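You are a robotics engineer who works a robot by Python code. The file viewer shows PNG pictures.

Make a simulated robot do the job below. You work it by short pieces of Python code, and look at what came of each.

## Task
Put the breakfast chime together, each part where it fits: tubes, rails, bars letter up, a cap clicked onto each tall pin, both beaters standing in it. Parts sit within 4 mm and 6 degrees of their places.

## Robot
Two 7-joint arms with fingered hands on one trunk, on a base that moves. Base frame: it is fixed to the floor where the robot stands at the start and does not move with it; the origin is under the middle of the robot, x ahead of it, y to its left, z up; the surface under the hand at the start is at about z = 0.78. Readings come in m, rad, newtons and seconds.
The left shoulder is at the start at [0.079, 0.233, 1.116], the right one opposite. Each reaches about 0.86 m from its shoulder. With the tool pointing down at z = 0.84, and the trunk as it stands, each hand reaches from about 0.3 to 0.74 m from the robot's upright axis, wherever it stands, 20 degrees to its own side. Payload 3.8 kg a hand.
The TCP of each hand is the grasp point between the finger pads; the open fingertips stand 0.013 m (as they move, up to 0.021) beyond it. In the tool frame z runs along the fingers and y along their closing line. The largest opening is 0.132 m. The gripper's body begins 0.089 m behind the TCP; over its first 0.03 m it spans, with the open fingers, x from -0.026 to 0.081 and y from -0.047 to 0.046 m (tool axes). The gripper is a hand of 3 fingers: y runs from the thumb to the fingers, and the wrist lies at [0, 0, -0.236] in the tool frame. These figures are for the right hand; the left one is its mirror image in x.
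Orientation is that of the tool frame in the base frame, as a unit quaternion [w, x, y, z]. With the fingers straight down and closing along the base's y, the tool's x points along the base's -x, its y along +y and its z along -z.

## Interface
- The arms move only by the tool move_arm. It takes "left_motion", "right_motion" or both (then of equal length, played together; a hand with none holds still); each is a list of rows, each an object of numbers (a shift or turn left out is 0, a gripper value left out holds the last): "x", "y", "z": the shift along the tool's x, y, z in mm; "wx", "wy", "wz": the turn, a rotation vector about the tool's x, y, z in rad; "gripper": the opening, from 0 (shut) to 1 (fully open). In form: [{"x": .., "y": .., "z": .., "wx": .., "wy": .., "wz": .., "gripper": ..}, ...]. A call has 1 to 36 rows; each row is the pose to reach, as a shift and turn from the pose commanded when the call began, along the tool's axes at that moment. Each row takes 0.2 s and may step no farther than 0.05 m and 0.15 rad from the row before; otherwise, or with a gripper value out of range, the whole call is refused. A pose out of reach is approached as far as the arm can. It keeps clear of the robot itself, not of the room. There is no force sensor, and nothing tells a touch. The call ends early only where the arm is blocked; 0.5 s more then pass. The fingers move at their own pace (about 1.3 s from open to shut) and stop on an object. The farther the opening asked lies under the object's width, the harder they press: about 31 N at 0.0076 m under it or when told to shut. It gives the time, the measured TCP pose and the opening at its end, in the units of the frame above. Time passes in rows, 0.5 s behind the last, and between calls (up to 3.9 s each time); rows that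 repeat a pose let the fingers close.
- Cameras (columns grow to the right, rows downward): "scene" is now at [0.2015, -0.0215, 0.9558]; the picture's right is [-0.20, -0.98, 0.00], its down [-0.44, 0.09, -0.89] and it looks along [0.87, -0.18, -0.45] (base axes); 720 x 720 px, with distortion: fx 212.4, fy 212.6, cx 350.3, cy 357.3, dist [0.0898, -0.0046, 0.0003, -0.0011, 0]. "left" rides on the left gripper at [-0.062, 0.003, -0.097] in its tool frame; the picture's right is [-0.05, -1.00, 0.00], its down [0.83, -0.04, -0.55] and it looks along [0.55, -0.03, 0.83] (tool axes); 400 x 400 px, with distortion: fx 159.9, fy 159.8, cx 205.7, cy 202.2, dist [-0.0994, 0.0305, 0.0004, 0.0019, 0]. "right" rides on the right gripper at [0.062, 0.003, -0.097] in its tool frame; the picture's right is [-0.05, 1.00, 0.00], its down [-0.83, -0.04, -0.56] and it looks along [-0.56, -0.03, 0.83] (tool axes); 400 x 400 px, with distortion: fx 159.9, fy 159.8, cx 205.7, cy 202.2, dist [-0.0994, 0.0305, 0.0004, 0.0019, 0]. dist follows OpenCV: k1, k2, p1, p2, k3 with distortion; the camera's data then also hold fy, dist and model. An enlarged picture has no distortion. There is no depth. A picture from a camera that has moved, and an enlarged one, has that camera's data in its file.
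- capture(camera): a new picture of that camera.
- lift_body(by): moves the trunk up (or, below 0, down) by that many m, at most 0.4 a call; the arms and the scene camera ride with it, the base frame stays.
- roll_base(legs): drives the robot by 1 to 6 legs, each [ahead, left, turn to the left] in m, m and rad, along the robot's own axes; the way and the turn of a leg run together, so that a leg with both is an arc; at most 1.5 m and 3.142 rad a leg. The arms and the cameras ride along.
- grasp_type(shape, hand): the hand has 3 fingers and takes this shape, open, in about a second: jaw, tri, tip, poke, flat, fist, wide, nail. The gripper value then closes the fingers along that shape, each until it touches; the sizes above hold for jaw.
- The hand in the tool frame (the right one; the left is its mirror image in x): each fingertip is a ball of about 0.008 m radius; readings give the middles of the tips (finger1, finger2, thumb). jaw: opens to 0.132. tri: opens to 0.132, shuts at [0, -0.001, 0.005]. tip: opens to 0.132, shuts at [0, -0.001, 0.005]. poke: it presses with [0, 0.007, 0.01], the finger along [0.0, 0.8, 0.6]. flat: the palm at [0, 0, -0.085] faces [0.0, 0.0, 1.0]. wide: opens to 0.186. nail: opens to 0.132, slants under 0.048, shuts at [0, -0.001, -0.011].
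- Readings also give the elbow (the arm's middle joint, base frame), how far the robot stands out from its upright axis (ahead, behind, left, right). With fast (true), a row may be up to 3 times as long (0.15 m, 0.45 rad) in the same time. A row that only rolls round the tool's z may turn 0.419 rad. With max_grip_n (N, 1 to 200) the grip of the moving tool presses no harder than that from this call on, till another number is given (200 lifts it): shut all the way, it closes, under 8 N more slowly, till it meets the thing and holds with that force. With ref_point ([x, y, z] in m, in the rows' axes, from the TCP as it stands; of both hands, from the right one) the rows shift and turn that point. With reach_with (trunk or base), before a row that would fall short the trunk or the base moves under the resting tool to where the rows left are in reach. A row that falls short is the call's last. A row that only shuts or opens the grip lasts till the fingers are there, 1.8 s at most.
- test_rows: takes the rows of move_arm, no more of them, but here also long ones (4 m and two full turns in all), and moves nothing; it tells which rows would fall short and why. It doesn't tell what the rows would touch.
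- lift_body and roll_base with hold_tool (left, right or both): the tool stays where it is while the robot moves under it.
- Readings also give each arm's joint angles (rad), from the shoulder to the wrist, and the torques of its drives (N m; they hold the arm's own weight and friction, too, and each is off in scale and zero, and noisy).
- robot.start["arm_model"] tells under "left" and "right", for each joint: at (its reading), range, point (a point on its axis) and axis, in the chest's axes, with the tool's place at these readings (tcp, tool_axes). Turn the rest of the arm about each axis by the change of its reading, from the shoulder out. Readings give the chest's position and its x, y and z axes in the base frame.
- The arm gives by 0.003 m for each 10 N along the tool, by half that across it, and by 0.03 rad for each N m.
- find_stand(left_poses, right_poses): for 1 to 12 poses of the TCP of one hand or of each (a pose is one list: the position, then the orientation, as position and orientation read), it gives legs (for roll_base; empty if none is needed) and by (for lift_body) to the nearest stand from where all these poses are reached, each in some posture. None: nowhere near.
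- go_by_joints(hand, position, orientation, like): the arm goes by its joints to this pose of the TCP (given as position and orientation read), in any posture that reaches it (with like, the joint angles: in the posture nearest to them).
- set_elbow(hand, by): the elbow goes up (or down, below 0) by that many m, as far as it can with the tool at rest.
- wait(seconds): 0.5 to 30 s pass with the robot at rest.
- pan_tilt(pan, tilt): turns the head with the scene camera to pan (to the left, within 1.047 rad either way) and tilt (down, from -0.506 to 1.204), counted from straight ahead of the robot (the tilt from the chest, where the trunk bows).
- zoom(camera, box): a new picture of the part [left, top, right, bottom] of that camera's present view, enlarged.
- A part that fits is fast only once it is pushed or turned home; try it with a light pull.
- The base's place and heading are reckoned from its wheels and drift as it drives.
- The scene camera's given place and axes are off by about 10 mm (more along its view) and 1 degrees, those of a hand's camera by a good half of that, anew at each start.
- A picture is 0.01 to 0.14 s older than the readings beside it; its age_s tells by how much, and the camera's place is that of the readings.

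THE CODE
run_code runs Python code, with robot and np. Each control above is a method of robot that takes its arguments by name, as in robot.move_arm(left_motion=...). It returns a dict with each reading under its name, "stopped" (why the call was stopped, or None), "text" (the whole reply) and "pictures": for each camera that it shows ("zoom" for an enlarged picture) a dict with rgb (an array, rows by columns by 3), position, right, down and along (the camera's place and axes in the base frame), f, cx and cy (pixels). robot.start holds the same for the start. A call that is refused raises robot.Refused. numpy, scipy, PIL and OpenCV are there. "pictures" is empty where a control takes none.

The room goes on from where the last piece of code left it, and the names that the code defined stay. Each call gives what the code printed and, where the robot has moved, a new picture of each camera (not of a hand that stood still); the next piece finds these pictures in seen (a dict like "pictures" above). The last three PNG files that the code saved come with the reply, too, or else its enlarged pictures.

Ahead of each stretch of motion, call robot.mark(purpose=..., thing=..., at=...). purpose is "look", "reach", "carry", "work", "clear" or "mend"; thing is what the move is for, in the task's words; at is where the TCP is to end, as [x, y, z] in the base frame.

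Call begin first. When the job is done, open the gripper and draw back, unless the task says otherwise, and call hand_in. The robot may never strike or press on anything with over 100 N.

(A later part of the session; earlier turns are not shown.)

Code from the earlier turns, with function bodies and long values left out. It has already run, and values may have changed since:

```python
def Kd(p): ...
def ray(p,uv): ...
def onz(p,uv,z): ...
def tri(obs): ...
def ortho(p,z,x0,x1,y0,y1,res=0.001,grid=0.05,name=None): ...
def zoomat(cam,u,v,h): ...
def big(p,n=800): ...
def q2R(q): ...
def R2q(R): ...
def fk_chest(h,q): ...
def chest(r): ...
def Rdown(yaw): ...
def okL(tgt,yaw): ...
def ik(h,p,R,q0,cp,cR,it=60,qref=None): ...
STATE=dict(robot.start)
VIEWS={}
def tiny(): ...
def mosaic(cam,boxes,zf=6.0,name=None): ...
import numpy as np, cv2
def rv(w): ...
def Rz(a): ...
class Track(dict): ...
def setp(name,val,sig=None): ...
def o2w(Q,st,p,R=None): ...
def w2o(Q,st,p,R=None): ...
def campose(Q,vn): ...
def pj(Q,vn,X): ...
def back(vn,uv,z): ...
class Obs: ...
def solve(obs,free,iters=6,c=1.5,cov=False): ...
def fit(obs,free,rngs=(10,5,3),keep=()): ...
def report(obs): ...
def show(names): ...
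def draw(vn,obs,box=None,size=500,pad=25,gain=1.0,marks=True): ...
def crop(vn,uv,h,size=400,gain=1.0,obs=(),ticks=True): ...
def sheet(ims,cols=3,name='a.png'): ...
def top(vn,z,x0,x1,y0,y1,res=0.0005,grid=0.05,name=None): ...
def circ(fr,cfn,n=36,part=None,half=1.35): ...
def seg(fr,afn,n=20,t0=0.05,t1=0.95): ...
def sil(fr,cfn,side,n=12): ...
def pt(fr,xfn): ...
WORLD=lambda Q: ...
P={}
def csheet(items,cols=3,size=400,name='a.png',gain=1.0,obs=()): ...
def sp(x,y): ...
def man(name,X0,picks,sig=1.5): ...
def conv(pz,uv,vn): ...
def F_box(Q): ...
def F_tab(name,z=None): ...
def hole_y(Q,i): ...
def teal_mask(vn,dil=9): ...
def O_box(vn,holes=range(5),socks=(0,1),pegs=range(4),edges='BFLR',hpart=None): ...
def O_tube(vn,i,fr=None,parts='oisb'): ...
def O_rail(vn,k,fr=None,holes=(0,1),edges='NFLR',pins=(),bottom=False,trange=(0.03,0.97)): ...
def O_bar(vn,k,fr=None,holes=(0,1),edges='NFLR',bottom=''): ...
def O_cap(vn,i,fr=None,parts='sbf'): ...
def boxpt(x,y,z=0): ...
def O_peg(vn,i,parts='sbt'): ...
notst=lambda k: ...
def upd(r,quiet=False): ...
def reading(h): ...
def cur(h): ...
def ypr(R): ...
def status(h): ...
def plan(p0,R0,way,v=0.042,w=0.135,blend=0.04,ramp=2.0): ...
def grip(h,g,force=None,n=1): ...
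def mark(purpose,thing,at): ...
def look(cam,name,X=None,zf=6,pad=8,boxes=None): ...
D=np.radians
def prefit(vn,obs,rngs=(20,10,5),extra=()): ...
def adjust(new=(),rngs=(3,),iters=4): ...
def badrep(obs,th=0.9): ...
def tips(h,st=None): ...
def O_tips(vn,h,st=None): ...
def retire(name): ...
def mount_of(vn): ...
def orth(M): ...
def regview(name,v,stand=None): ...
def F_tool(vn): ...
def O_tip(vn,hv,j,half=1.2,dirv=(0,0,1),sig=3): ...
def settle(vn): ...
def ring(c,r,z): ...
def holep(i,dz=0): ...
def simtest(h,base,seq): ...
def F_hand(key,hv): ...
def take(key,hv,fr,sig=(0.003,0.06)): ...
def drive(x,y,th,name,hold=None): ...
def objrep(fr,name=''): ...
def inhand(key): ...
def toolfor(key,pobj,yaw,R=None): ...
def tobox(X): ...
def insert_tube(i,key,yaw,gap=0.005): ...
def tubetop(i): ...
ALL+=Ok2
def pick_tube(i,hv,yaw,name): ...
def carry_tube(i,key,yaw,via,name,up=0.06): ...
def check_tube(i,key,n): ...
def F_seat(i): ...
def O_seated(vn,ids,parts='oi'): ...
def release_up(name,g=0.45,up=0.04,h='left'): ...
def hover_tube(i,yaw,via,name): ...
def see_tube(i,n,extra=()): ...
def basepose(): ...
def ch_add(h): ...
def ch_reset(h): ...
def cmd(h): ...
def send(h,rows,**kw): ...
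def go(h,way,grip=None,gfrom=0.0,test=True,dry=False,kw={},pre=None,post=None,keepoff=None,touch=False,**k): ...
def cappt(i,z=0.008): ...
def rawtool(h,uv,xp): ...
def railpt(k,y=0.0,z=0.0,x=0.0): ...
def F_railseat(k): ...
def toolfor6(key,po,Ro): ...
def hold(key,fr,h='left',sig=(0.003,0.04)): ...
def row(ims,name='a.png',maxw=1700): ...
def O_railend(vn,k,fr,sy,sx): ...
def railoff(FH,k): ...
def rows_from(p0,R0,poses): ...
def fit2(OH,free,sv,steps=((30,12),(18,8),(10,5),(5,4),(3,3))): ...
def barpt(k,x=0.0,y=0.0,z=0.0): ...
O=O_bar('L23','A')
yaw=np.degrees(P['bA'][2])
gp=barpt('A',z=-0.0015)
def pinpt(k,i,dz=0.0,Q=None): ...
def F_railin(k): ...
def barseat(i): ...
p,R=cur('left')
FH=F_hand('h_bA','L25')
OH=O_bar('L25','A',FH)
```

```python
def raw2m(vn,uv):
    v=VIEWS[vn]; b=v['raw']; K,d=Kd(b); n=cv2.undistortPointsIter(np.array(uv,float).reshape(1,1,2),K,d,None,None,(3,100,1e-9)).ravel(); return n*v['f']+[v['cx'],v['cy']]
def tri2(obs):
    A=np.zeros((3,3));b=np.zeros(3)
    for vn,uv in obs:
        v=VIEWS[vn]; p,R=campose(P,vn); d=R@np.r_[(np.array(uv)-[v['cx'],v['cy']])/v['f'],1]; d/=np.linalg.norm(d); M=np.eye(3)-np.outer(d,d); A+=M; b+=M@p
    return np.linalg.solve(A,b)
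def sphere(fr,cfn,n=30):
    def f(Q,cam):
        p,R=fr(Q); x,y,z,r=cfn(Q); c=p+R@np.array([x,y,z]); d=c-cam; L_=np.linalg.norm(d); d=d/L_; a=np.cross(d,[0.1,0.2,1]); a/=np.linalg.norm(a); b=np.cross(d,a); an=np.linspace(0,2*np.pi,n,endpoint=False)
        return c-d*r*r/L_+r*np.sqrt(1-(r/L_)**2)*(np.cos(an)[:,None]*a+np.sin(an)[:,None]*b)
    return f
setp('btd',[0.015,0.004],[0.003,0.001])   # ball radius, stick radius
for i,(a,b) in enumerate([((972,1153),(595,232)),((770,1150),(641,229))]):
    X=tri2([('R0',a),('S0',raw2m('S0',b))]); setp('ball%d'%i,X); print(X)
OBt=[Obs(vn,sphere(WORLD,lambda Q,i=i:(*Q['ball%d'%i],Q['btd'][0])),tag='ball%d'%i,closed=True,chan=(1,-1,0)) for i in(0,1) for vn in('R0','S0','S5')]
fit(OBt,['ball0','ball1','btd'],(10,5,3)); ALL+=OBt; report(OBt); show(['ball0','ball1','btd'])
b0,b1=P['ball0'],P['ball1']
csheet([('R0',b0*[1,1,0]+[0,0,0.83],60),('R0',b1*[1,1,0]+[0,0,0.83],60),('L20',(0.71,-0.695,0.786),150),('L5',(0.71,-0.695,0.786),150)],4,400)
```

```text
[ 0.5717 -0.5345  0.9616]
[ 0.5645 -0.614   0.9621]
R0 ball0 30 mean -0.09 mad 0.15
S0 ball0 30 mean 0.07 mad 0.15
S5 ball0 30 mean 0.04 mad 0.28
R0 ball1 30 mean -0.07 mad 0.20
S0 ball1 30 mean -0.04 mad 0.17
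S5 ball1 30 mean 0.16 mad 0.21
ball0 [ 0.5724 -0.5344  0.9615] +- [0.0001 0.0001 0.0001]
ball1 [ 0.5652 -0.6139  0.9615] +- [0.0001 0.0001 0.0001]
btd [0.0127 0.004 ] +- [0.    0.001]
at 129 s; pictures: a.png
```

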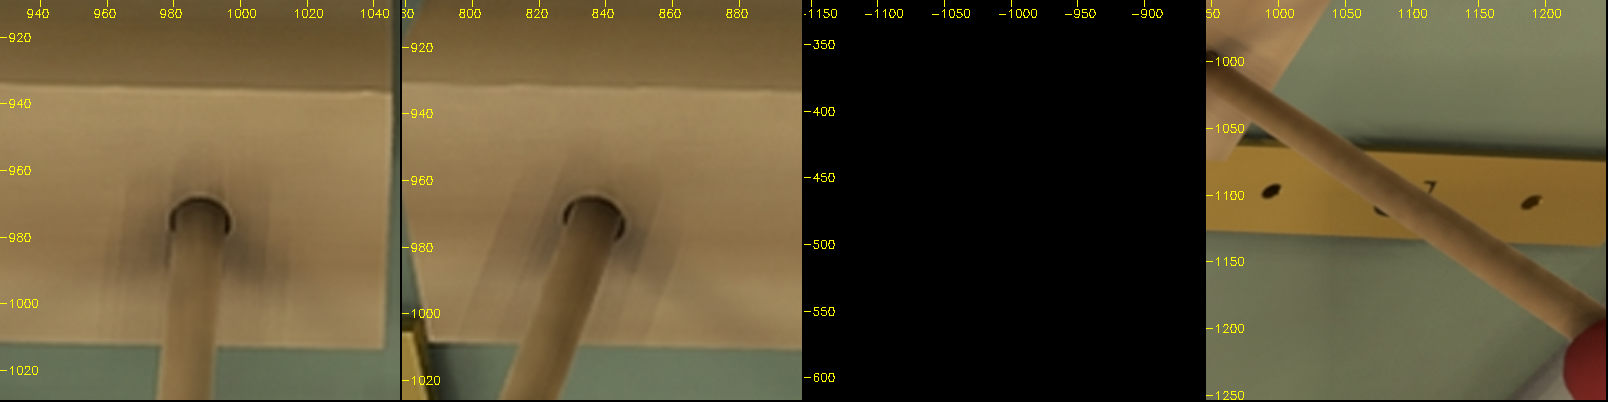

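```python
settle('L25')
po,Ro=barseat(4); p1,R1=toolfor6('h_bA',po+[0,0,0.027],Ro); p,R=cur('left')
go('left',[((0.60,-0.27,0.90),Rdown(D(-88))),((0.47,-0.35,0.965),Rdown(D(-55))),(p1+[0.01,0.03,0.03],R1),(p1,R1,0.018)],blend=0.06,v=0.036)
def O_pins(vn,k,ids,z0=0.0015,top=0.004):
    fr=F_railin(k); o=[]
    for i in ids:
        for sd in(-1,1): o.append(Obs(vn,sil(fr,lambda Q,i=i:(0,Q['pin'+k][0]+(2-i)*Q['pin'+k][1],Q['rw'][3]+z0,Q['rw'][3]+Q['pin'+k][2]-top,Q['pinr'][0]),sd,6),tag='pin%s%d'%(k,i)))
    return o
look('left','L26',boxes=[(20,40,400,275)],zf=5)
look('scene','S26',boxes=[(280,240,490,345)],zf=6); teal_mask('S26',5)
FH=F_hand('h_bA','L26'); OH=O_bar('L26','A',FH)+O_bar('S26','A',FH,holes=(),edges='L',bottom='L')
OL=O_rail('L26','T',F_railin('T'),holes=(1,),edges='R')+O_pins('L26','T',(2,3))+O_box('L26',holes=(),socks=(1,),pegs=(),edges='B')
OS=O_pins('S26','T',(2,3,4))+O_pins('S26','S',(2,3,4),top=0.003)+O_rail('S26','S',F_railin('S'),holes=(),edges='',bottom=True,trange=(0.35,0.97))
row([draw('L26',OL+OH,[0,0,VIEWS['L26']['rgb'].shape[1],VIEWS['L26']['rgb'].shape[0]],size=900),draw('S26',OS+OH,size=900,pad=60)])
```

```text
left p [ 0.3378 -0.6537  0.9306] yaw,tilt [-6.82  0.39 -1.17] open 0.0269 q [ 2.26  0.28 -1.44  1.29 -1.31  1.51  0.39] t 133.2
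   tips [[-0.0122, 0.02, -0.0099], [0.0121, 0.0206, -0.0103], [0.0002, -0.0249, -0.0117]] tau [15.7, 6.87, 6.79, -0.66, -0.13, -0.11, -0.24] chest [0.0907, -0.2938, 1.0979]
   reading - commanded mm [-0.1 -0.4  1.3]
at 133 s; pictures: scene, left, a.png
```

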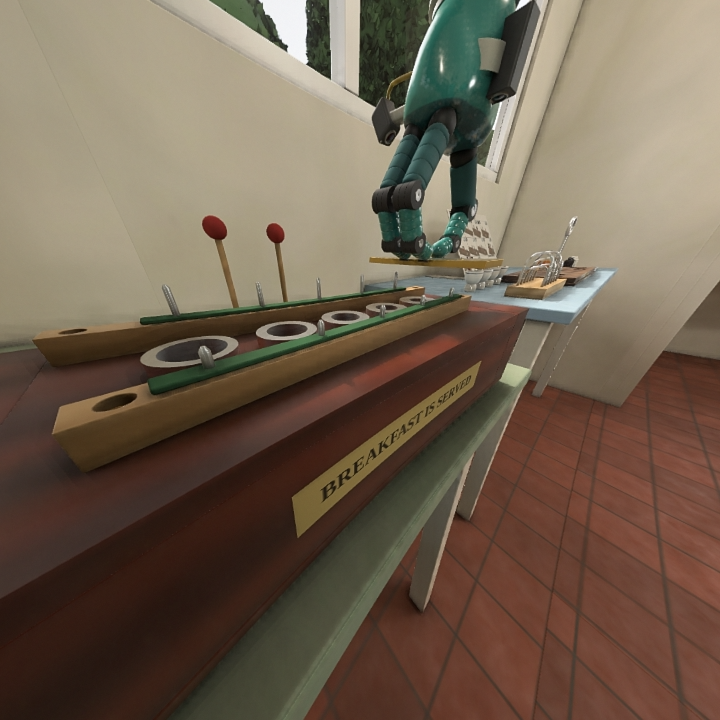

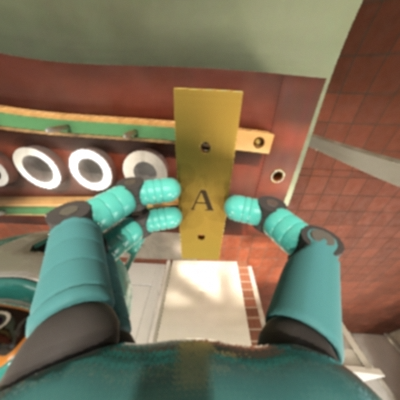

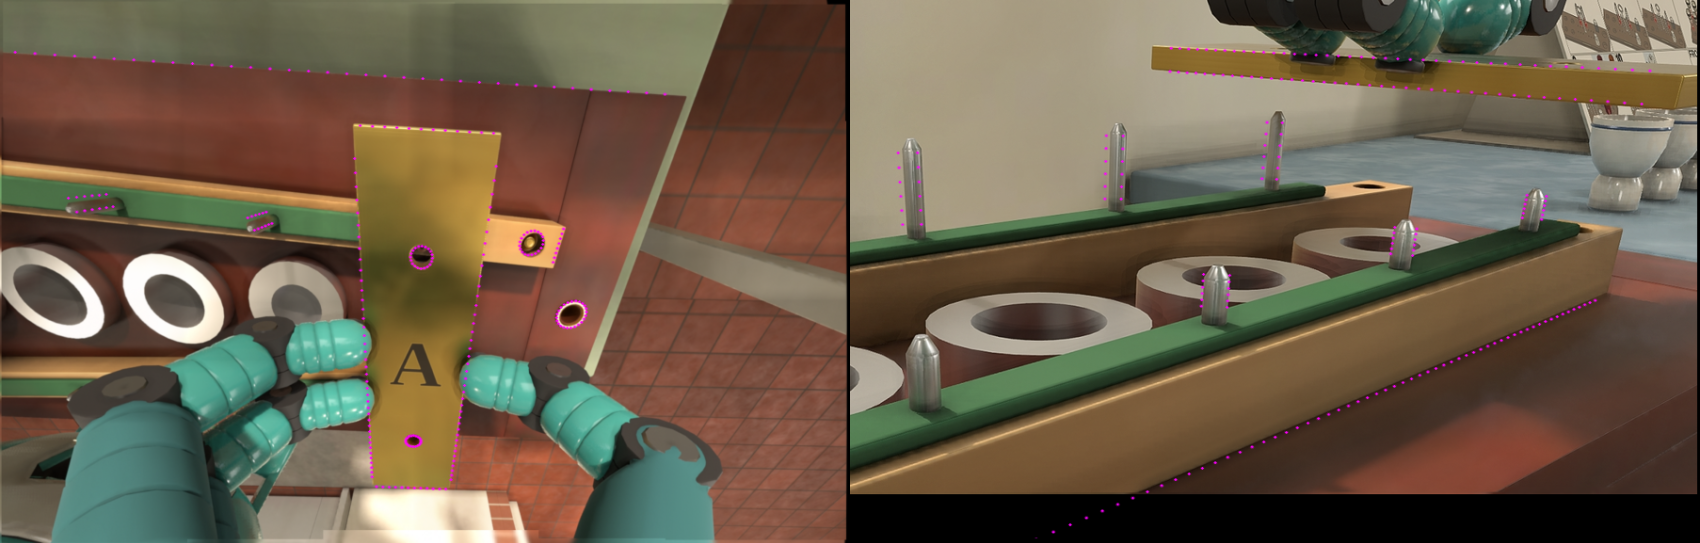

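```python
def O_pinends(vn,k,ids,base=True):
    fr=F_railin(k); o=[]
    for i in ids:
        Y=lambda Q,i=i:Q['pin'+k][0]+(2-i)*Q['pin'+k][1]
        o.append(Obs(vn,circ(fr,lambda Q,Y=Y:(0,Y(Q),Q['rw'][3]+Q['pin'+k][2],0.0008),5,'far',0.5),tag='pintop%s%d'%(k,i)))
        if base: o.append(Obs(vn,circ(fr,lambda Q,Y=Y:(0,Y(Q),Q['rw'][3],Q['pinr'][0]),7,'near',0.7),tag='pinbase%s%d'%(k,i)))
    return o
OS+=O_pinends('S26','T',(2,3,4))+O_pinends('S26','S',(2,3,4))
OL+=O_seated('L26',[2,3],'i')
prefit('L26',OL,(10,5,3)); prefit('S26',OS[:13],(10,5,3))
fit(OS+OL,['v_S26','v_L26','rinS','rinT','pinS','pinT','rw'],(10,6,3),keep=ALL[-0:0])
fit(OH,['h_bA'],(8,4,3)); adjust(OL+OS+OH); badrep(OL+OS+OH); show(['v_S26','v_L26','rinS','rinT','pinS','pinT','rw','h_bA'])
def baroff(FH,k,i):
    p,R=FH(P); e=[(p+R@[sg*P['bd'+k][1],0,0]-pinpt(r,i))*1000 for sg,r in((1,'T'),(-1,'S'))]
    print('holes off mm tall',e[0].round(2),'short',e[1].round(2),'roll',np.degrees(R[2,1]).round(2)); return e
baroff(FH,'A',4)
row([draw('L26',OL+OH,size=700),draw('S26',OS+OH,size=1000,pad=60)])
```

```text
S26 pinbaseT4 7 mean -0.92 mad 0.92
S26 pintopS3 1 mean -3.59 mad 3.59
S26 pinbaseS3 7 mean 1.85 mad 1.85
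S26 pintopS4 1 mean -4.82 mad 4.82
L26 bA hole1 15 mean -0.92 mad 1.10
v_S26 [-0.0001  0.0001 -0.0003 -0.0004  0.0004 -0.0006] +- [0.0003 0.0003 0.0004 0.001  0.0011 0.0009]
v_L26 [-0.0002 -0.0001  0.      0.0005 -0.0004  0.0004] +- [0.0003 0.0002 0.0002 0.0009 0.0008 0.0007]
rinS [ 0.0002 -0.0005  0.0011  0.0002] +- [0.0002 0.0003 0.0012 0.0001]
rinT [-0.0008 -0.0004  0.0006 -0.    ] +- [0.0001 0.0001 0.0007 0.0001]
pinS [-0.      0.0561  0.0099] +- [0.0001 0.     0.0001]
pinT [0.     0.0561 0.0199] +- [0.0001 0.     0.0001]
rw [0.008  0.0158 0.0046 0.0191] +- [0.     0.     0.     0.0001]
h_bA [ 0.0003 -0.0014  0.0013  0.0092  0.0178 -0.0009] +- [0.0001 0.0001 0.0004 0.0061 0.0013 0.0009]
holes off mm tall [-0.07  0.16 29.32] short [-1.12  0.38 28.71] roll -0.79
at 133 s; pictures: a.png
```

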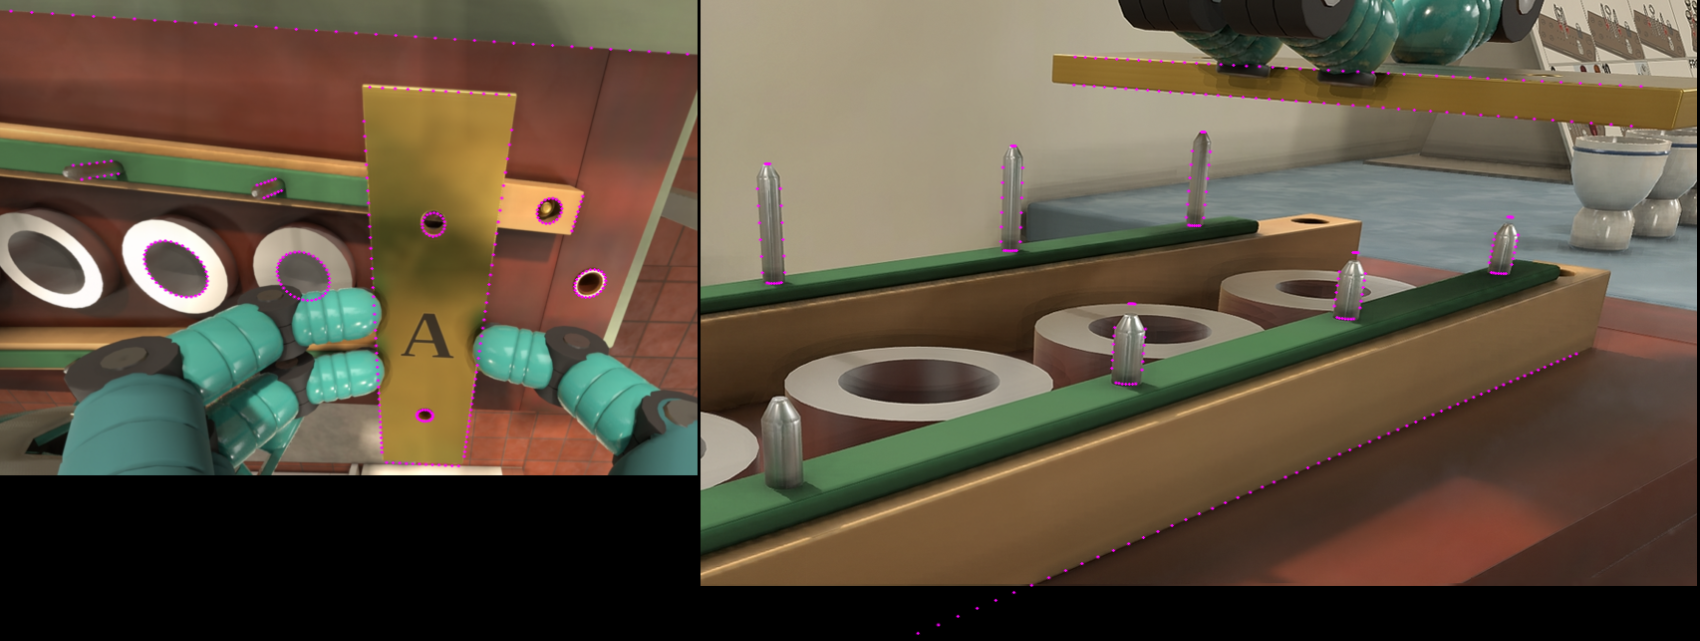

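```python
ALL[:]=[o for o in ALL if not o.tag.startswith('pintopS')]; setp('pinS',[P['pinS'][0],P['pinS'][1],0.0085],[0.003,0.001,0.0005])
def lower_bar(k,i,key,h='left',z1=0.0215,zend=0.0003):
    po,Ro=barseat(i); p1,R1=toolfor6(key,po+[0,0,z1],Ro); p2,_=toolfor6(key,po+[0,0,zend],Ro)
    go(h,[(p1,R1,0.004),(p2,R1,0.004)],blend=0.001,touch=True,w=0.03)
settle('L26'); lower_bar('A',4,'h_bA')
def F_barin(k,i):
    def f(Q):
        a,b=pinpt('T',i,0,Q),pinpt('S',i,0,Q); d=a-b; R=Rz(np.arctan2(d[1],d[0])); e=Q['bin'+k]
        return (a+b)/2+R@e[:3],R@rv(e[3:])
    return f
for k in 'CDEGA': setp('bin'+k,np.zeros(6),[0.002]*3+[0.03]*3)
look('left','L27',boxes=[(130,60,330,270)],zf=5)
look('scene','S27',boxes=[(330,255,490,320)],zf=6)
row([draw('L27',O_bar('L27','A',F_barin('A',4)),size=600,pad=60),draw('S27',O_bar('S27','A',F_barin('A',4),holes=(),edges='L',bottom='L'),size=1000,pad=100)])
```

```text
left p [ 0.3384 -0.6532  0.9012] yaw,tilt [-6.82  1.32 -0.88] open 0.0269 q [ 2.22  0.26 -1.47  1.28 -1.34  1.48  0.39] t 135.4
   tips [[-0.0122, 0.02, -0.0099], [0.0121, 0.0206, -0.0103], [0.0002, -0.0249, -0.0117]] tau [15.39, 5.74, 6.75, -0.54, -0.08, -0.1, -0.2] chest [0.0907, -0.2938, 1.0979]
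   reading - commanded mm [-0.1  0.4  0.6]
at 135 s; pictures: scene, left, a.png
```

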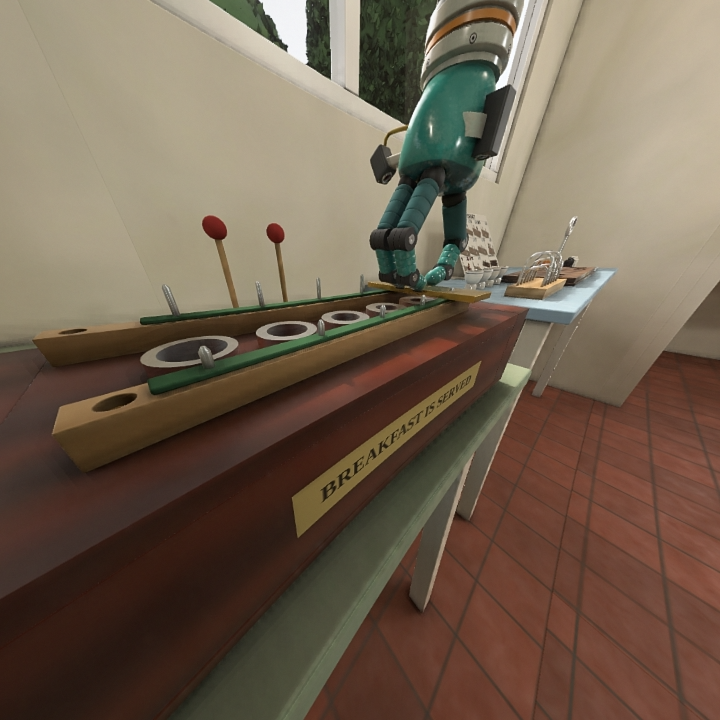

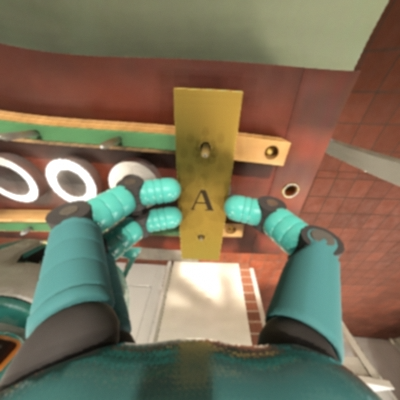

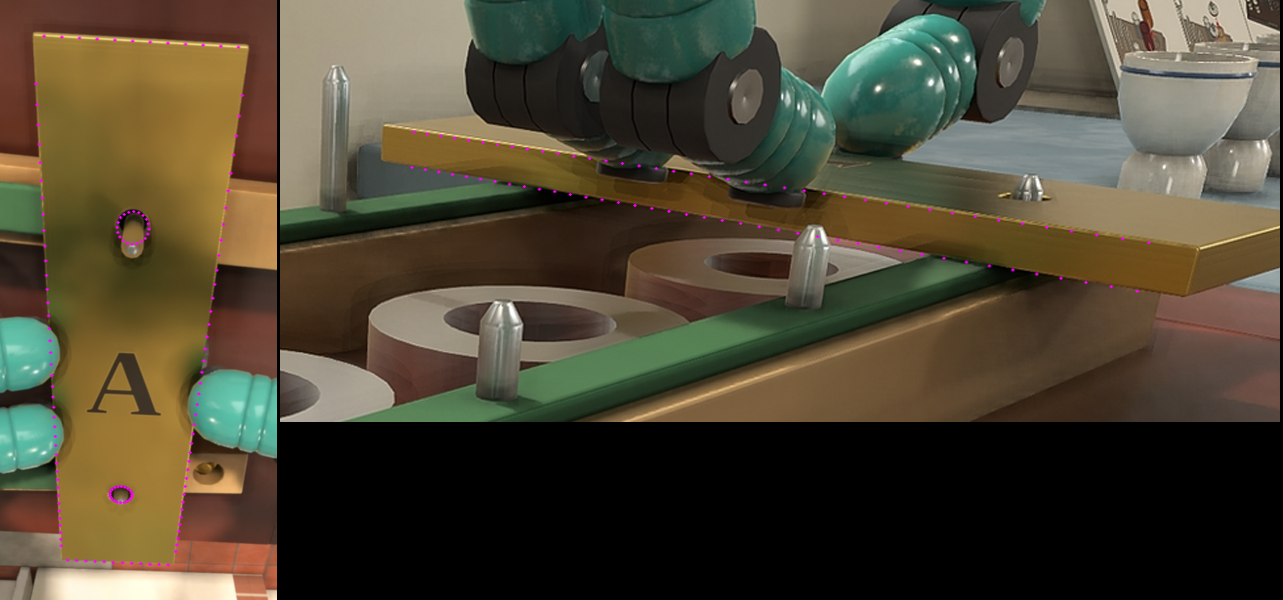

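```python
release_up('bar A',g=0.046/0.132,up=0.04)
gp=barpt('D'); yaw=np.degrees(P['bD'][2]); print(gp,yaw)
way=[((0.43,-0.47,1.0),Rdown(D(yaw))),((0.56,-0.39,1.0),Rdown(D(yaw))),(gp+[-0.04,0.03,0.14],Rdown(D(yaw))),(gp+[0,0,0.04],Rdown(D(yaw)),0.025),(gp+[0,0,-0.002],Rdown(D(yaw)),0.025)]
go('left',way,dry=True)
top('R0',0.78,0.62,0.9,-0.8,-0.3,0.0005,name='a.png');
```

```text
left p [ 0.3381 -0.6527  0.9408] yaw,tilt [-6.82  1.32 -0.88] open 0.048 q [ 2.27  0.27 -1.43  1.25 -1.3   1.54  0.38] t 137.4
   tips [[-0.0119, 0.0307, -0.0116], [0.0119, 0.0314, -0.0115], [0.0003, -0.0333, -0.0113]] tau [15.99, 6.37, 6.77, -0.89, 0.0, 0.05, -0.23] chest [0.0907, -0.2938, 1.0979]
   reading - commanded mm [-0.3  0.8  0.4]
[ 0.7426 -0.4937  0.7807] -4.617064625392493
21 every row is in reach
at 137 s; pictures: scene, left, a.png
```

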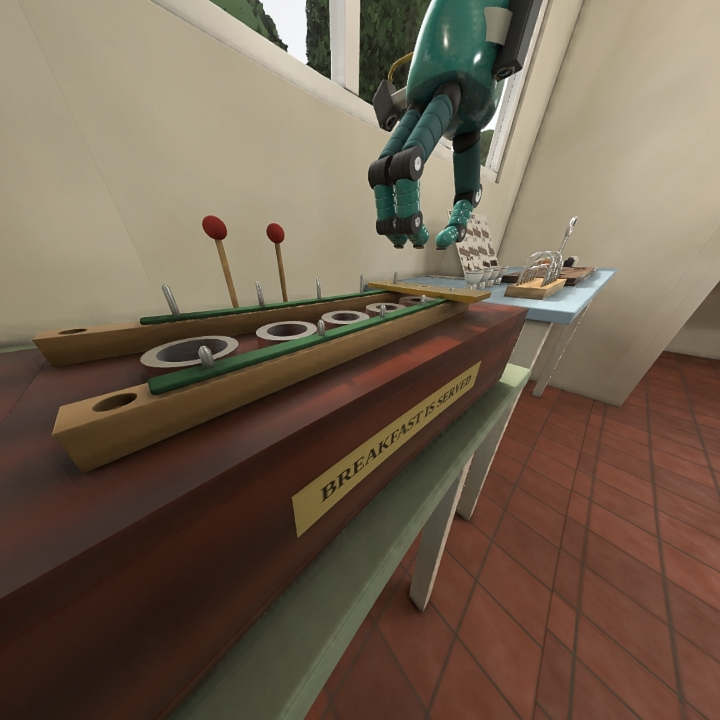

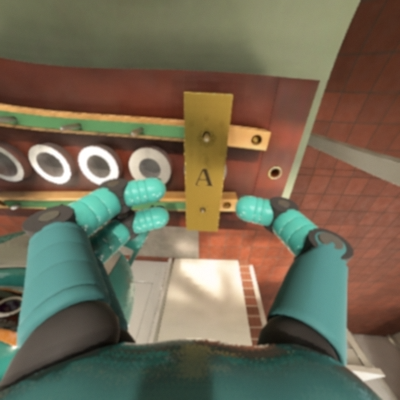

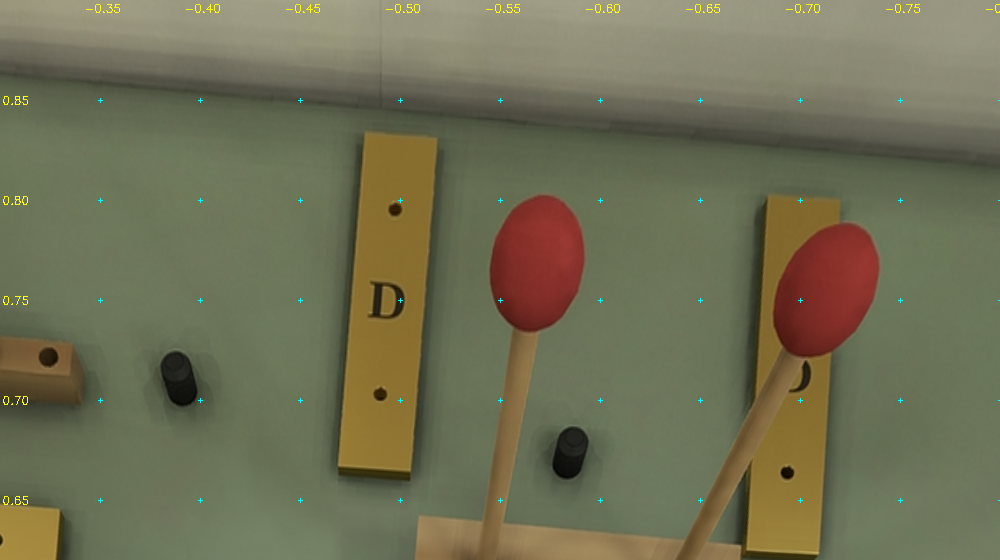

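```python
mark('reach','bar D',gp)
Rb=Rdown(D(yaw))@rv([-0.02,0,0])
go('left',[((0.43,-0.46,0.975),Rdown(D(yaw))),((0.57,-0.385,0.975),Rb),(gp+[-0.035,0.025,0.13],Rb),(gp+[0,0,0.04],Rb,0.025)],blend=0.07)
look('left','L28',boxes=[(20,40,400,275)],zf=5)
O=O_bar('L28','D')+O_cap('L28',3,parts='sb'); prefit('L28',O,(12,6,3),extra=['k3']); adjust(O); badrep(O); show(['bD','v_L28','bdD','k3','c_right'])
row([draw('L28',O,[0,0,VIEWS['L28']['rgb'].shape[1],VIEWS['L28']['rgb'].shape[0]],size=1100)])
```

```text
left p [ 0.7413 -0.4934  0.8204] yaw,tilt [-4.76  1.27  0.18] open 0.0481 q [ 1.89  0.68 -1.49  0.66 -1.41  1.45 -0.66] t 141.7
   tips [[-0.0119, 0.0307, -0.0116], [0.0119, 0.0314, -0.0115], [0.0003, -0.0333, -0.0113]] tau [19.76, 6.37, 4.57, 0.09, -0.1, -0.13, -0.15] chest [0.091, -0.295, 1.0972]
   reading - commanded mm [-1.2  0.3 -0.2]
L28 bD hole1 20 mean -0.19 mad 1.24
L28 k3 sil none
L28 k3 sil none
L28 k3 bot none
bD [ 0.7426 -0.4936 -0.08  ] +- [0.0004 0.0004 0.0014]
v_L28 [ 0.0001 -0.0004  0.0002 -0.0006 -0.0001  0.0001] +- [0.0003 0.0003 0.0003 0.0009 0.001  0.001 ]
bdD [0.0828 0.0456] +- [0.0001 0.0001]
k3 [ 0.7039 -0.3911] +- [0.0004 0.0003]
c_right [-0.0001  0.0063  0.008   0.0002 -0.003   0.011 ] +- [0.0004 0.0004 0.0005 0.0012 0.0012 0.0012]
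at 142 s; pictures: scene, left, a.png
```

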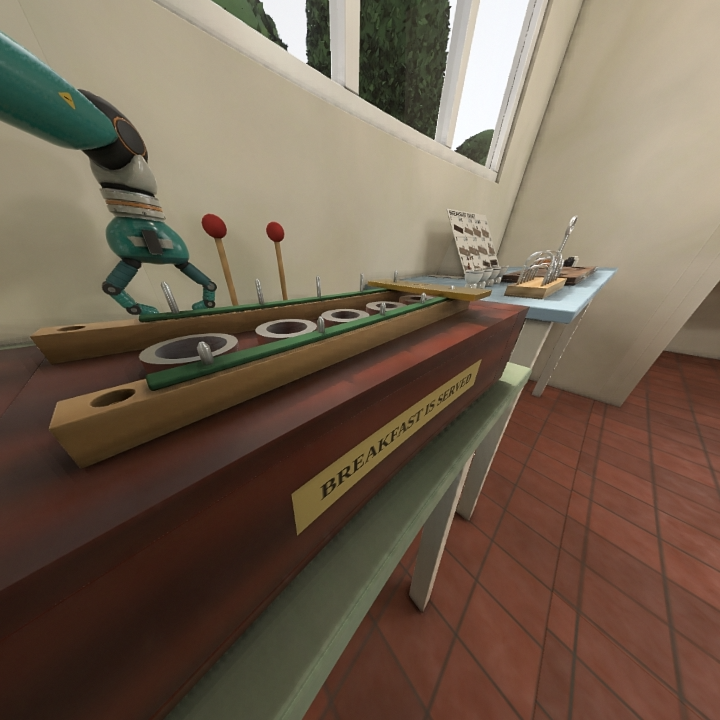

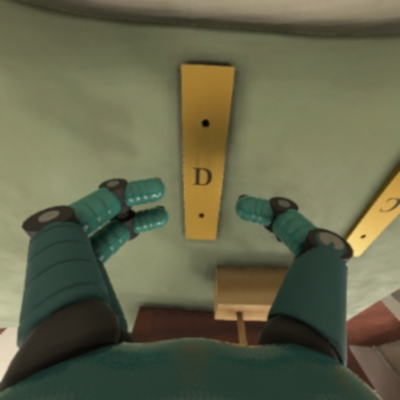

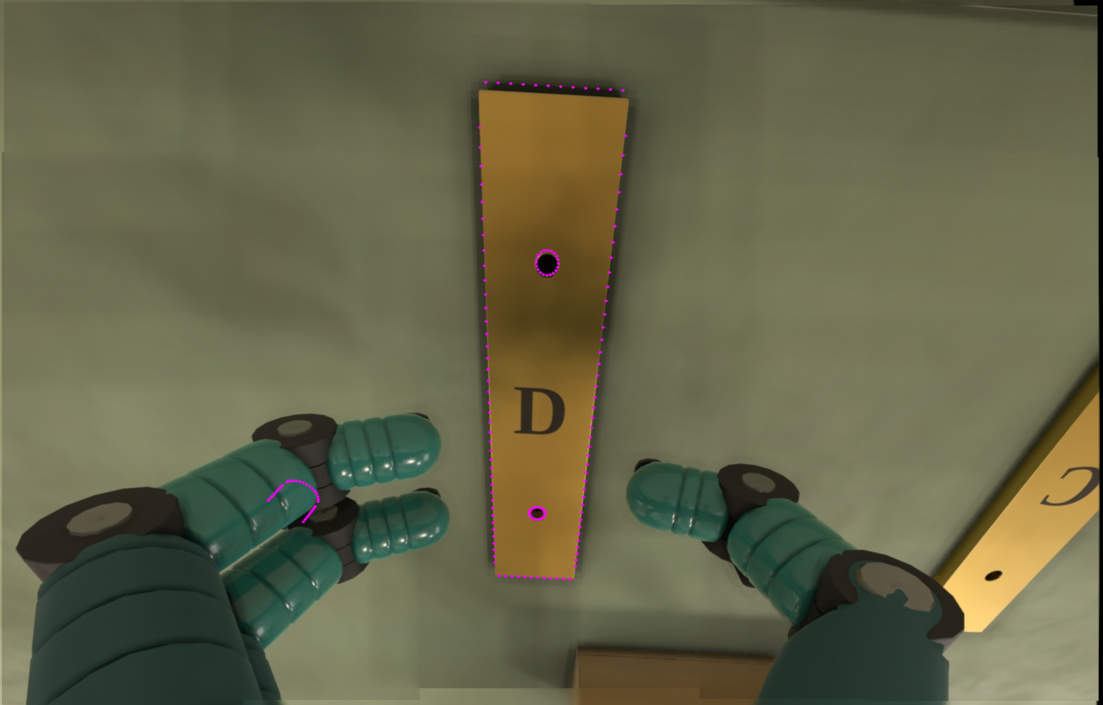

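```python
for o in O:
    if o in ALL: ALL.remove(o)
_O_bar=O_bar
def O_bar(*a,**k):
    o=_O_bar(*a,**k)
    for x in o: x.chan=(0.6,0.4,-0.5)
    return o
O=O_bar('L28','D'); prefit('L28',O,(20,10,4)); print(P['v_L28']); adjust(O); report(O); show(['bD','v_L28','bdD'])
def pick_bar(k,hv,h='left',force=10,flip=0,dx=0.0):
    settle(hv); yaw=P['b'+k][2]+flip; R=Rdown(yaw)@rv([-0.02,0,0]); gp=barpt(k,x=dx,z=-0.002)+R[:,1]*0.001
    go(h,[(gp+[0,0,0.02],R,0.02),(gp+[0,0,0.005],R,0.008),(gp,R,0.003)],blend=0.005,touch=True)
    grip(h,0.0,force=force); hold('h_b'+k,F_tab('b'+k,'zrack' if k in 'EG' else None),h)
def lift_bar(k,i,hv,h='left',up=0.03):
    p,R=cur(h); mark('carry','bar '+k,barseat(i)[0])
    go(h,[(p+[0,0,up],R,0.008)],keepoff=False)
    look(h,hv,boxes=[(130,30,290,280)],zf=5)
    FH=F_hand('h_b'+k,hv); OH=O_bar(hv,k,FH); fit(OH,['h_b'+k],(25,12,6,3)); badrep(OH); show(['h_b'+k]); objrep(FH); settle(hv)
    row([draw(hv,OH+O_tips(hv,h),size=600,pad=60)])
pick_bar('D','L28'); lift_bar('D',1,'L29')
```

```text
[ 0.0002 -0.0008 -0.0014 -0.0012 -0.0002  0.0005]
L28 bD hole0 20 mean -0.45 mad 0.45
L28 bD hole1 20 mean -0.00 mad 0.17
L28 bD edgeN 12 mean -0.17 mad 0.17
L28 bD edgeF 12 mean -0.01 mad 0.08
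L28 bD edgeL 40 mean 0.25 mad 0.25
L28 bD edgeR 40 mean -0.32 mad 0.32
bD [ 0.7422 -0.4935 -0.0798] +- [0.0004 0.0004 0.0014]
v_L28 [ 0.0001 -0.0004 -0.0004 -0.0001 -0.0001  0.0002] +- [0.0003 0.0003 0.0003 0.0009 0.001  0.001 ]
bdD [0.0824 0.0455] +- [0.0001 0.0001]
left p [ 0.7441 -0.4931  0.7782] yaw,tilt [-4.3   1.24 -0.62] open 0.0481 q [ 1.83  0.63 -1.5   0.61 -1.43  1.38 -0.67] t 143.3
   tips [[-0.0119, 0.0307, -0.0116], [0.0119, 0.0314, -0.0115], [0.0003, -0.0333, -0.0113]] tau [18.91, 5.79, 4.46, -0.25, -0.05, -0.08, -0.19] chest [0.091, -0.295, 1.0972]
   reading - commanded mm [ 0.7 -0.2 -0.6]
left p [ 0.7428 -0.4926  0.7794] yaw,tilt [-4.3   1.24 -0.62] open 0.0299 q [ 1.83  0.64 -1.5   0.61 -1.43  1.38 -0.66] t 144.8
   tips [[-0.0121, 0.0229, -0.0108], [0.012, 0.0218, -0.0107], [0.0003, -0.0254, -0.0115]] tau [17.87, 5.12, 4.05, 0.05, 0.08, -0.03, -0.19] chest [0.0907, -0.2949, 1.0972]
left p [ 0.7425 -0.4925  0.8095] yaw,tilt [-4.3   1.24 -0.62] open 0.0266 q [ 1.87  0.68 -1.49  0.67 -1.43  1.42 -0.64] t 146.4
   tips [[-0.0118, 0.0207, -0.0103], [0.0123, 0.0213, -0.0099], [-0.0008, -0.0249, -0.012]] tau [20.31, 6.58, 5.09, 0.04, -0.06, 0.03, -0.14] chest [0.0911, -0.295, 1.0972]
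   reading - commanded mm [-0.3  0.1  0.1]
h_bD [ 0.0005 -0.0013  0.0016 -0.015  -0.0028 -0.0068] +- [0.     0.     0.0001 0.0049 0.001  0.0005]
 at [ 0.7419 -0.494   0.8077] tilt deg [-0.18 -0.78] yaw -4.13
at 146 s; pictures: scene, left, a.png
```

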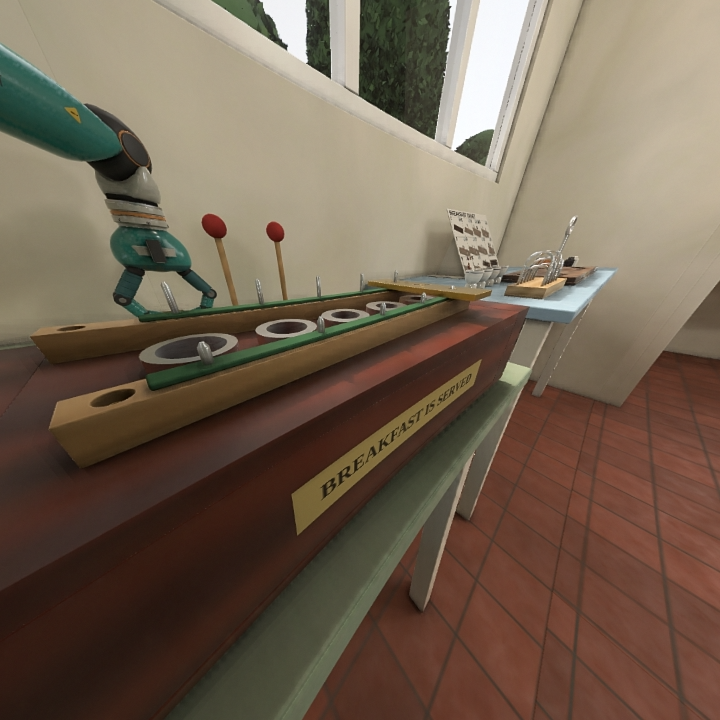

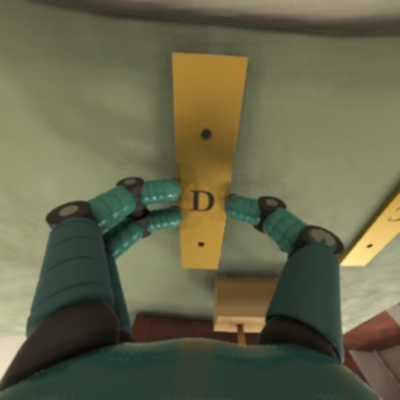

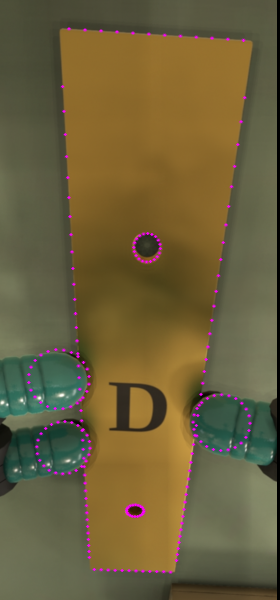

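```python
def check_bar(k,i,n,h='left',sv=True,others=()):
    hv=('L' if h=='left' else 'R')+str(n); svn='S%d'%n; key='h_b'+k
    look(h,hv,boxes=[(20,30,390,275)],zf=5)
    FH=F_hand(key,hv); OH=O_bar(hv,k,FH)
    side=[j for j in range(5) if j!=i and abs(j-i)<=2]
    OL=O_pins(hv,'T',side)+O_box(hv,holes=(),socks=[s_ for s_ in(0,1) if abs(i-4*s_)<=1],pegs=(),edges='')+O_seated(hv,[j for j in side if j not in [o_[1] for o_ in others]],'i')
    ends=[e for e in(0,1) if abs(i-4*e)<=1]
    OL+=O_rail(hv,'T',F_railin('T'),holes=ends,edges='')
    for kk,j in others: OL+=O_bar(hv,kk,F_barin(kk,j),holes=(0,),edges='F')
    prefit(hv,OL,(12,6,3)); OS=[]
    if sv:
        po=barseat(i)[0]
        look('scene',svn,[np.array([pinpt(r,j,z) for r in 'ST' for j in range(max(0,i-1),min(5,i+2)) for z in(0,0.036)]+[po+[sg*0.085,0,0.03] for sg in(-1,1)])],zf=5); teal_mask(svn,5)
        vis=[j for j in range(max(0,i-1),min(5,i+2))]
        OS=O_pins(svn,'T',vis,z0=0.007)+O_pinends(svn,'T',vis,base=False)+O_pins(svn,'S',[j for j in vis if j not in [o_[1] for o_ in others]],top=0.003)
        prefit(svn,OS,(12,6,3)); OH+=O_bar(svn,k,FH,holes=(),edges='N',bottom='N')
    solve(OL+OS,['v_'+hv,'v_'+svn],iters=3)
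    fit(OH,[key],(12,6,3)); adjust(OL+OS+OH); badrep(OL+OS+OH); show(['v_'+hv,key]); e=baroff(FH,k,i); settle(hv)
    row([draw(hv,OL+OH,size=800)]+([draw(svn,OS+OH,size=800,pad=60)] if sv else []))
    return e
po,Ro=barseat(1); p1,R1=toolfor6('h_bD',po+[0,0,0.026],Ro); p,R=cur('left')
go('left',[((0.715,-0.455,0.90),R),((0.56,-0.39,0.965),R),(p1+[0.02,0.01,0.03],R1),(p1,R1,0.018)],blend=0.06,v=0.036)
check_bar('D',1,30)
```

```text
left p [ 0.358  -0.4869  0.9269] yaw,tilt [-6.71  0.45 -0.14] open 0.0266 q [ 2.21  0.76 -1.43  2.05 -1.32  1.43  0.67] t 150.4
   tips [[-0.0118, 0.0207, -0.0103], [0.0123, 0.0213, -0.0099], [-0.0008, -0.0249, -0.012]] tau [13.55, 4.6, 7.24, -0.67, -0.03, -0.12, -0.24] chest [0.0915, -0.2937, 1.0971]
   reading - commanded mm [ 0.2  0.1 -0.3]
S30 pinT2 none
S30 pinT2 none
S30 pintopT2 none
v_L30 [-0.0005 -0.0002  0.0003  0.0004 -0.0015  0.0005] +- [0.0002 0.0002 0.0001 0.0009 0.0008 0.0005]
h_bD [ 0.0005 -0.0013  0.0016 -0.0187 -0.0053 -0.0062] +- [0.0001 0.0001 0.0004 0.0021 0.0011 0.0008]
holes off mm tall [ 0.46  0.66 26.08] short [-0.42  0.52 25.95] roll 0.29
at 150 s; pictures: scene, left, a.png
```

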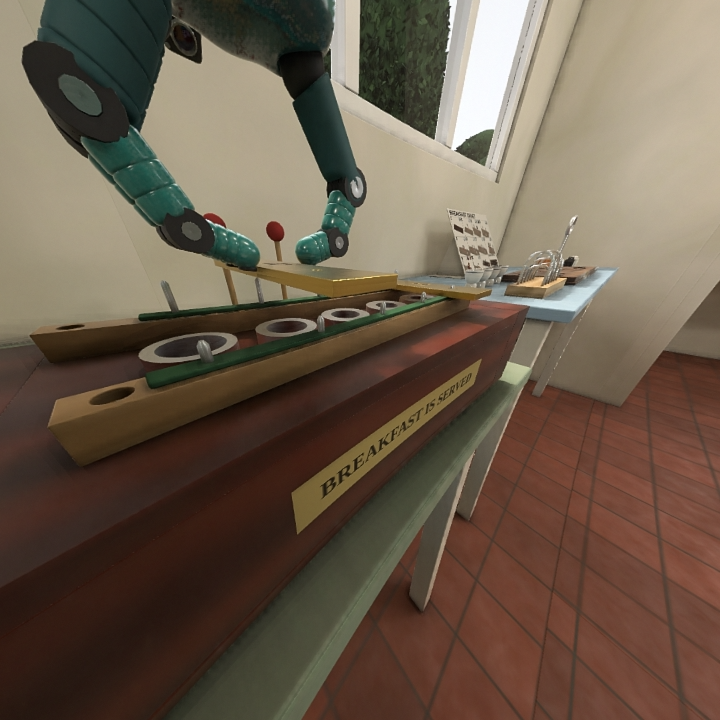

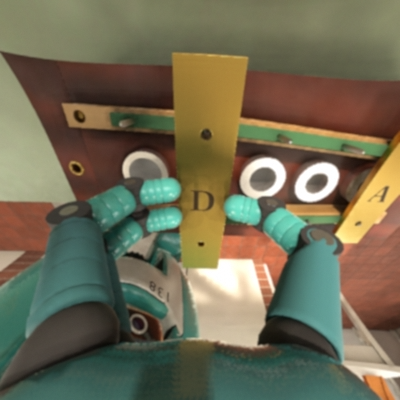

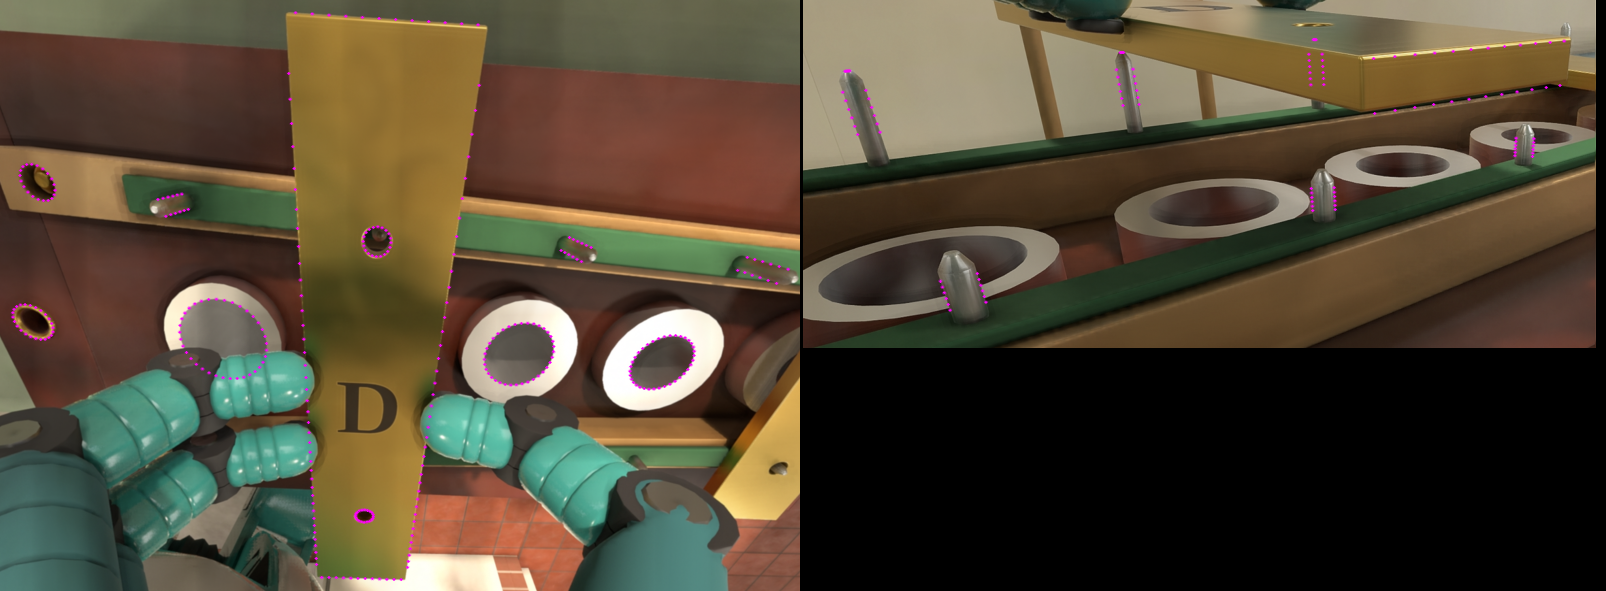

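```python
lower_bar('D',1,'h_bD')
look('left','L31',boxes=[(150,30,270,280)],zf=4)
row([draw('L31',O_bar('L31','D',F_barin('D',1)),size=600,pad=60)])
release_up('bar D',g=0.046/0.132,up=0.045)
for sh,hd in [((0.15,-0.14),-10),((0.15,-0.12),0),((0.14,-0.13),-5),((0.16,-0.12),-5)]:
    th=D(hd); b=np.array([*sh,0])-Rz(th)@[0.079,0.233,0]; base=(b[0],b[1],th); print(np.round(base,3),'head',(b+Rz(th)@[0.215,0,0]).round(3))
    for k,i in (('G',3),('E',2)):
        gp=barpt(k); sp_=barseat(i)[0]
        seq=[((0.42,-0.35,0.96),-6),((0.47,-0.1,0.95),-6),(gp+[0,0,0.08],-5),(gp,-5),(gp+[0,0,0.1],-5),((0.47,-0.1,0.96),-6),(sp_+[0,0,0.06],-7),(sp_,-7)]
        print('  ',k,simtest('left',base,seq))
```

```text
left p [ 0.3588 -0.4876  0.9013] yaw,tilt [-7.17  0.2  -0.47] open 0.0266 q [ 2.17  0.74 -1.46  2.07 -1.39  1.39  0.68] t 152.5
   tips [[-0.0118, 0.0207, -0.0103], [0.0123, 0.0213, -0.0099], [-0.0008, -0.0249, -0.012]] tau [13.77, 3.99, 7.01, -0.23, -0.1, -0.09, -0.17] chest [0.0915, -0.2937, 1.0971]
   reading - commanded mm [ 1.  -0.1 -0.2]
left p [ 0.3575 -0.487   0.9455] yaw,tilt [-7.17  0.09 -0.46] open 0.0471 q [ 2.23  0.77 -1.39  2.04 -1.29  1.46  0.65] t 154.5
   tips [[-0.0119, 0.0311, -0.0105], [0.0122, 0.0312, -0.0105], [0.0, -0.0319, -0.012]] tau [14.25, 4.81, 7.24, -0.79, 0.07, 0.06, -0.18] chest [0.0914, -0.2937, 1.0971]
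   reading - commanded mm [-0.3  0.5 -1. ]
[ 0.032 -0.356 -0.175] head [ 0.243 -0.393  0.   ]
   G every row is in reach
   E every row is in reach
[ 0.071 -0.353  0.   ] head [ 0.286 -0.353  0.   ]
   G every row is in reach
   E every row is in reach
[ 0.041 -0.355 -0.087] head [ 0.255 -0.374  0.   ]
   G every row is in reach
   E every row is in reach
[ 0.061 -0.345 -0.087] head [ 0.275 -0.364  0.   ]
   G every row is in reach
   E every row is in reach
at 155 s; pictures: scene, left, a.png
```

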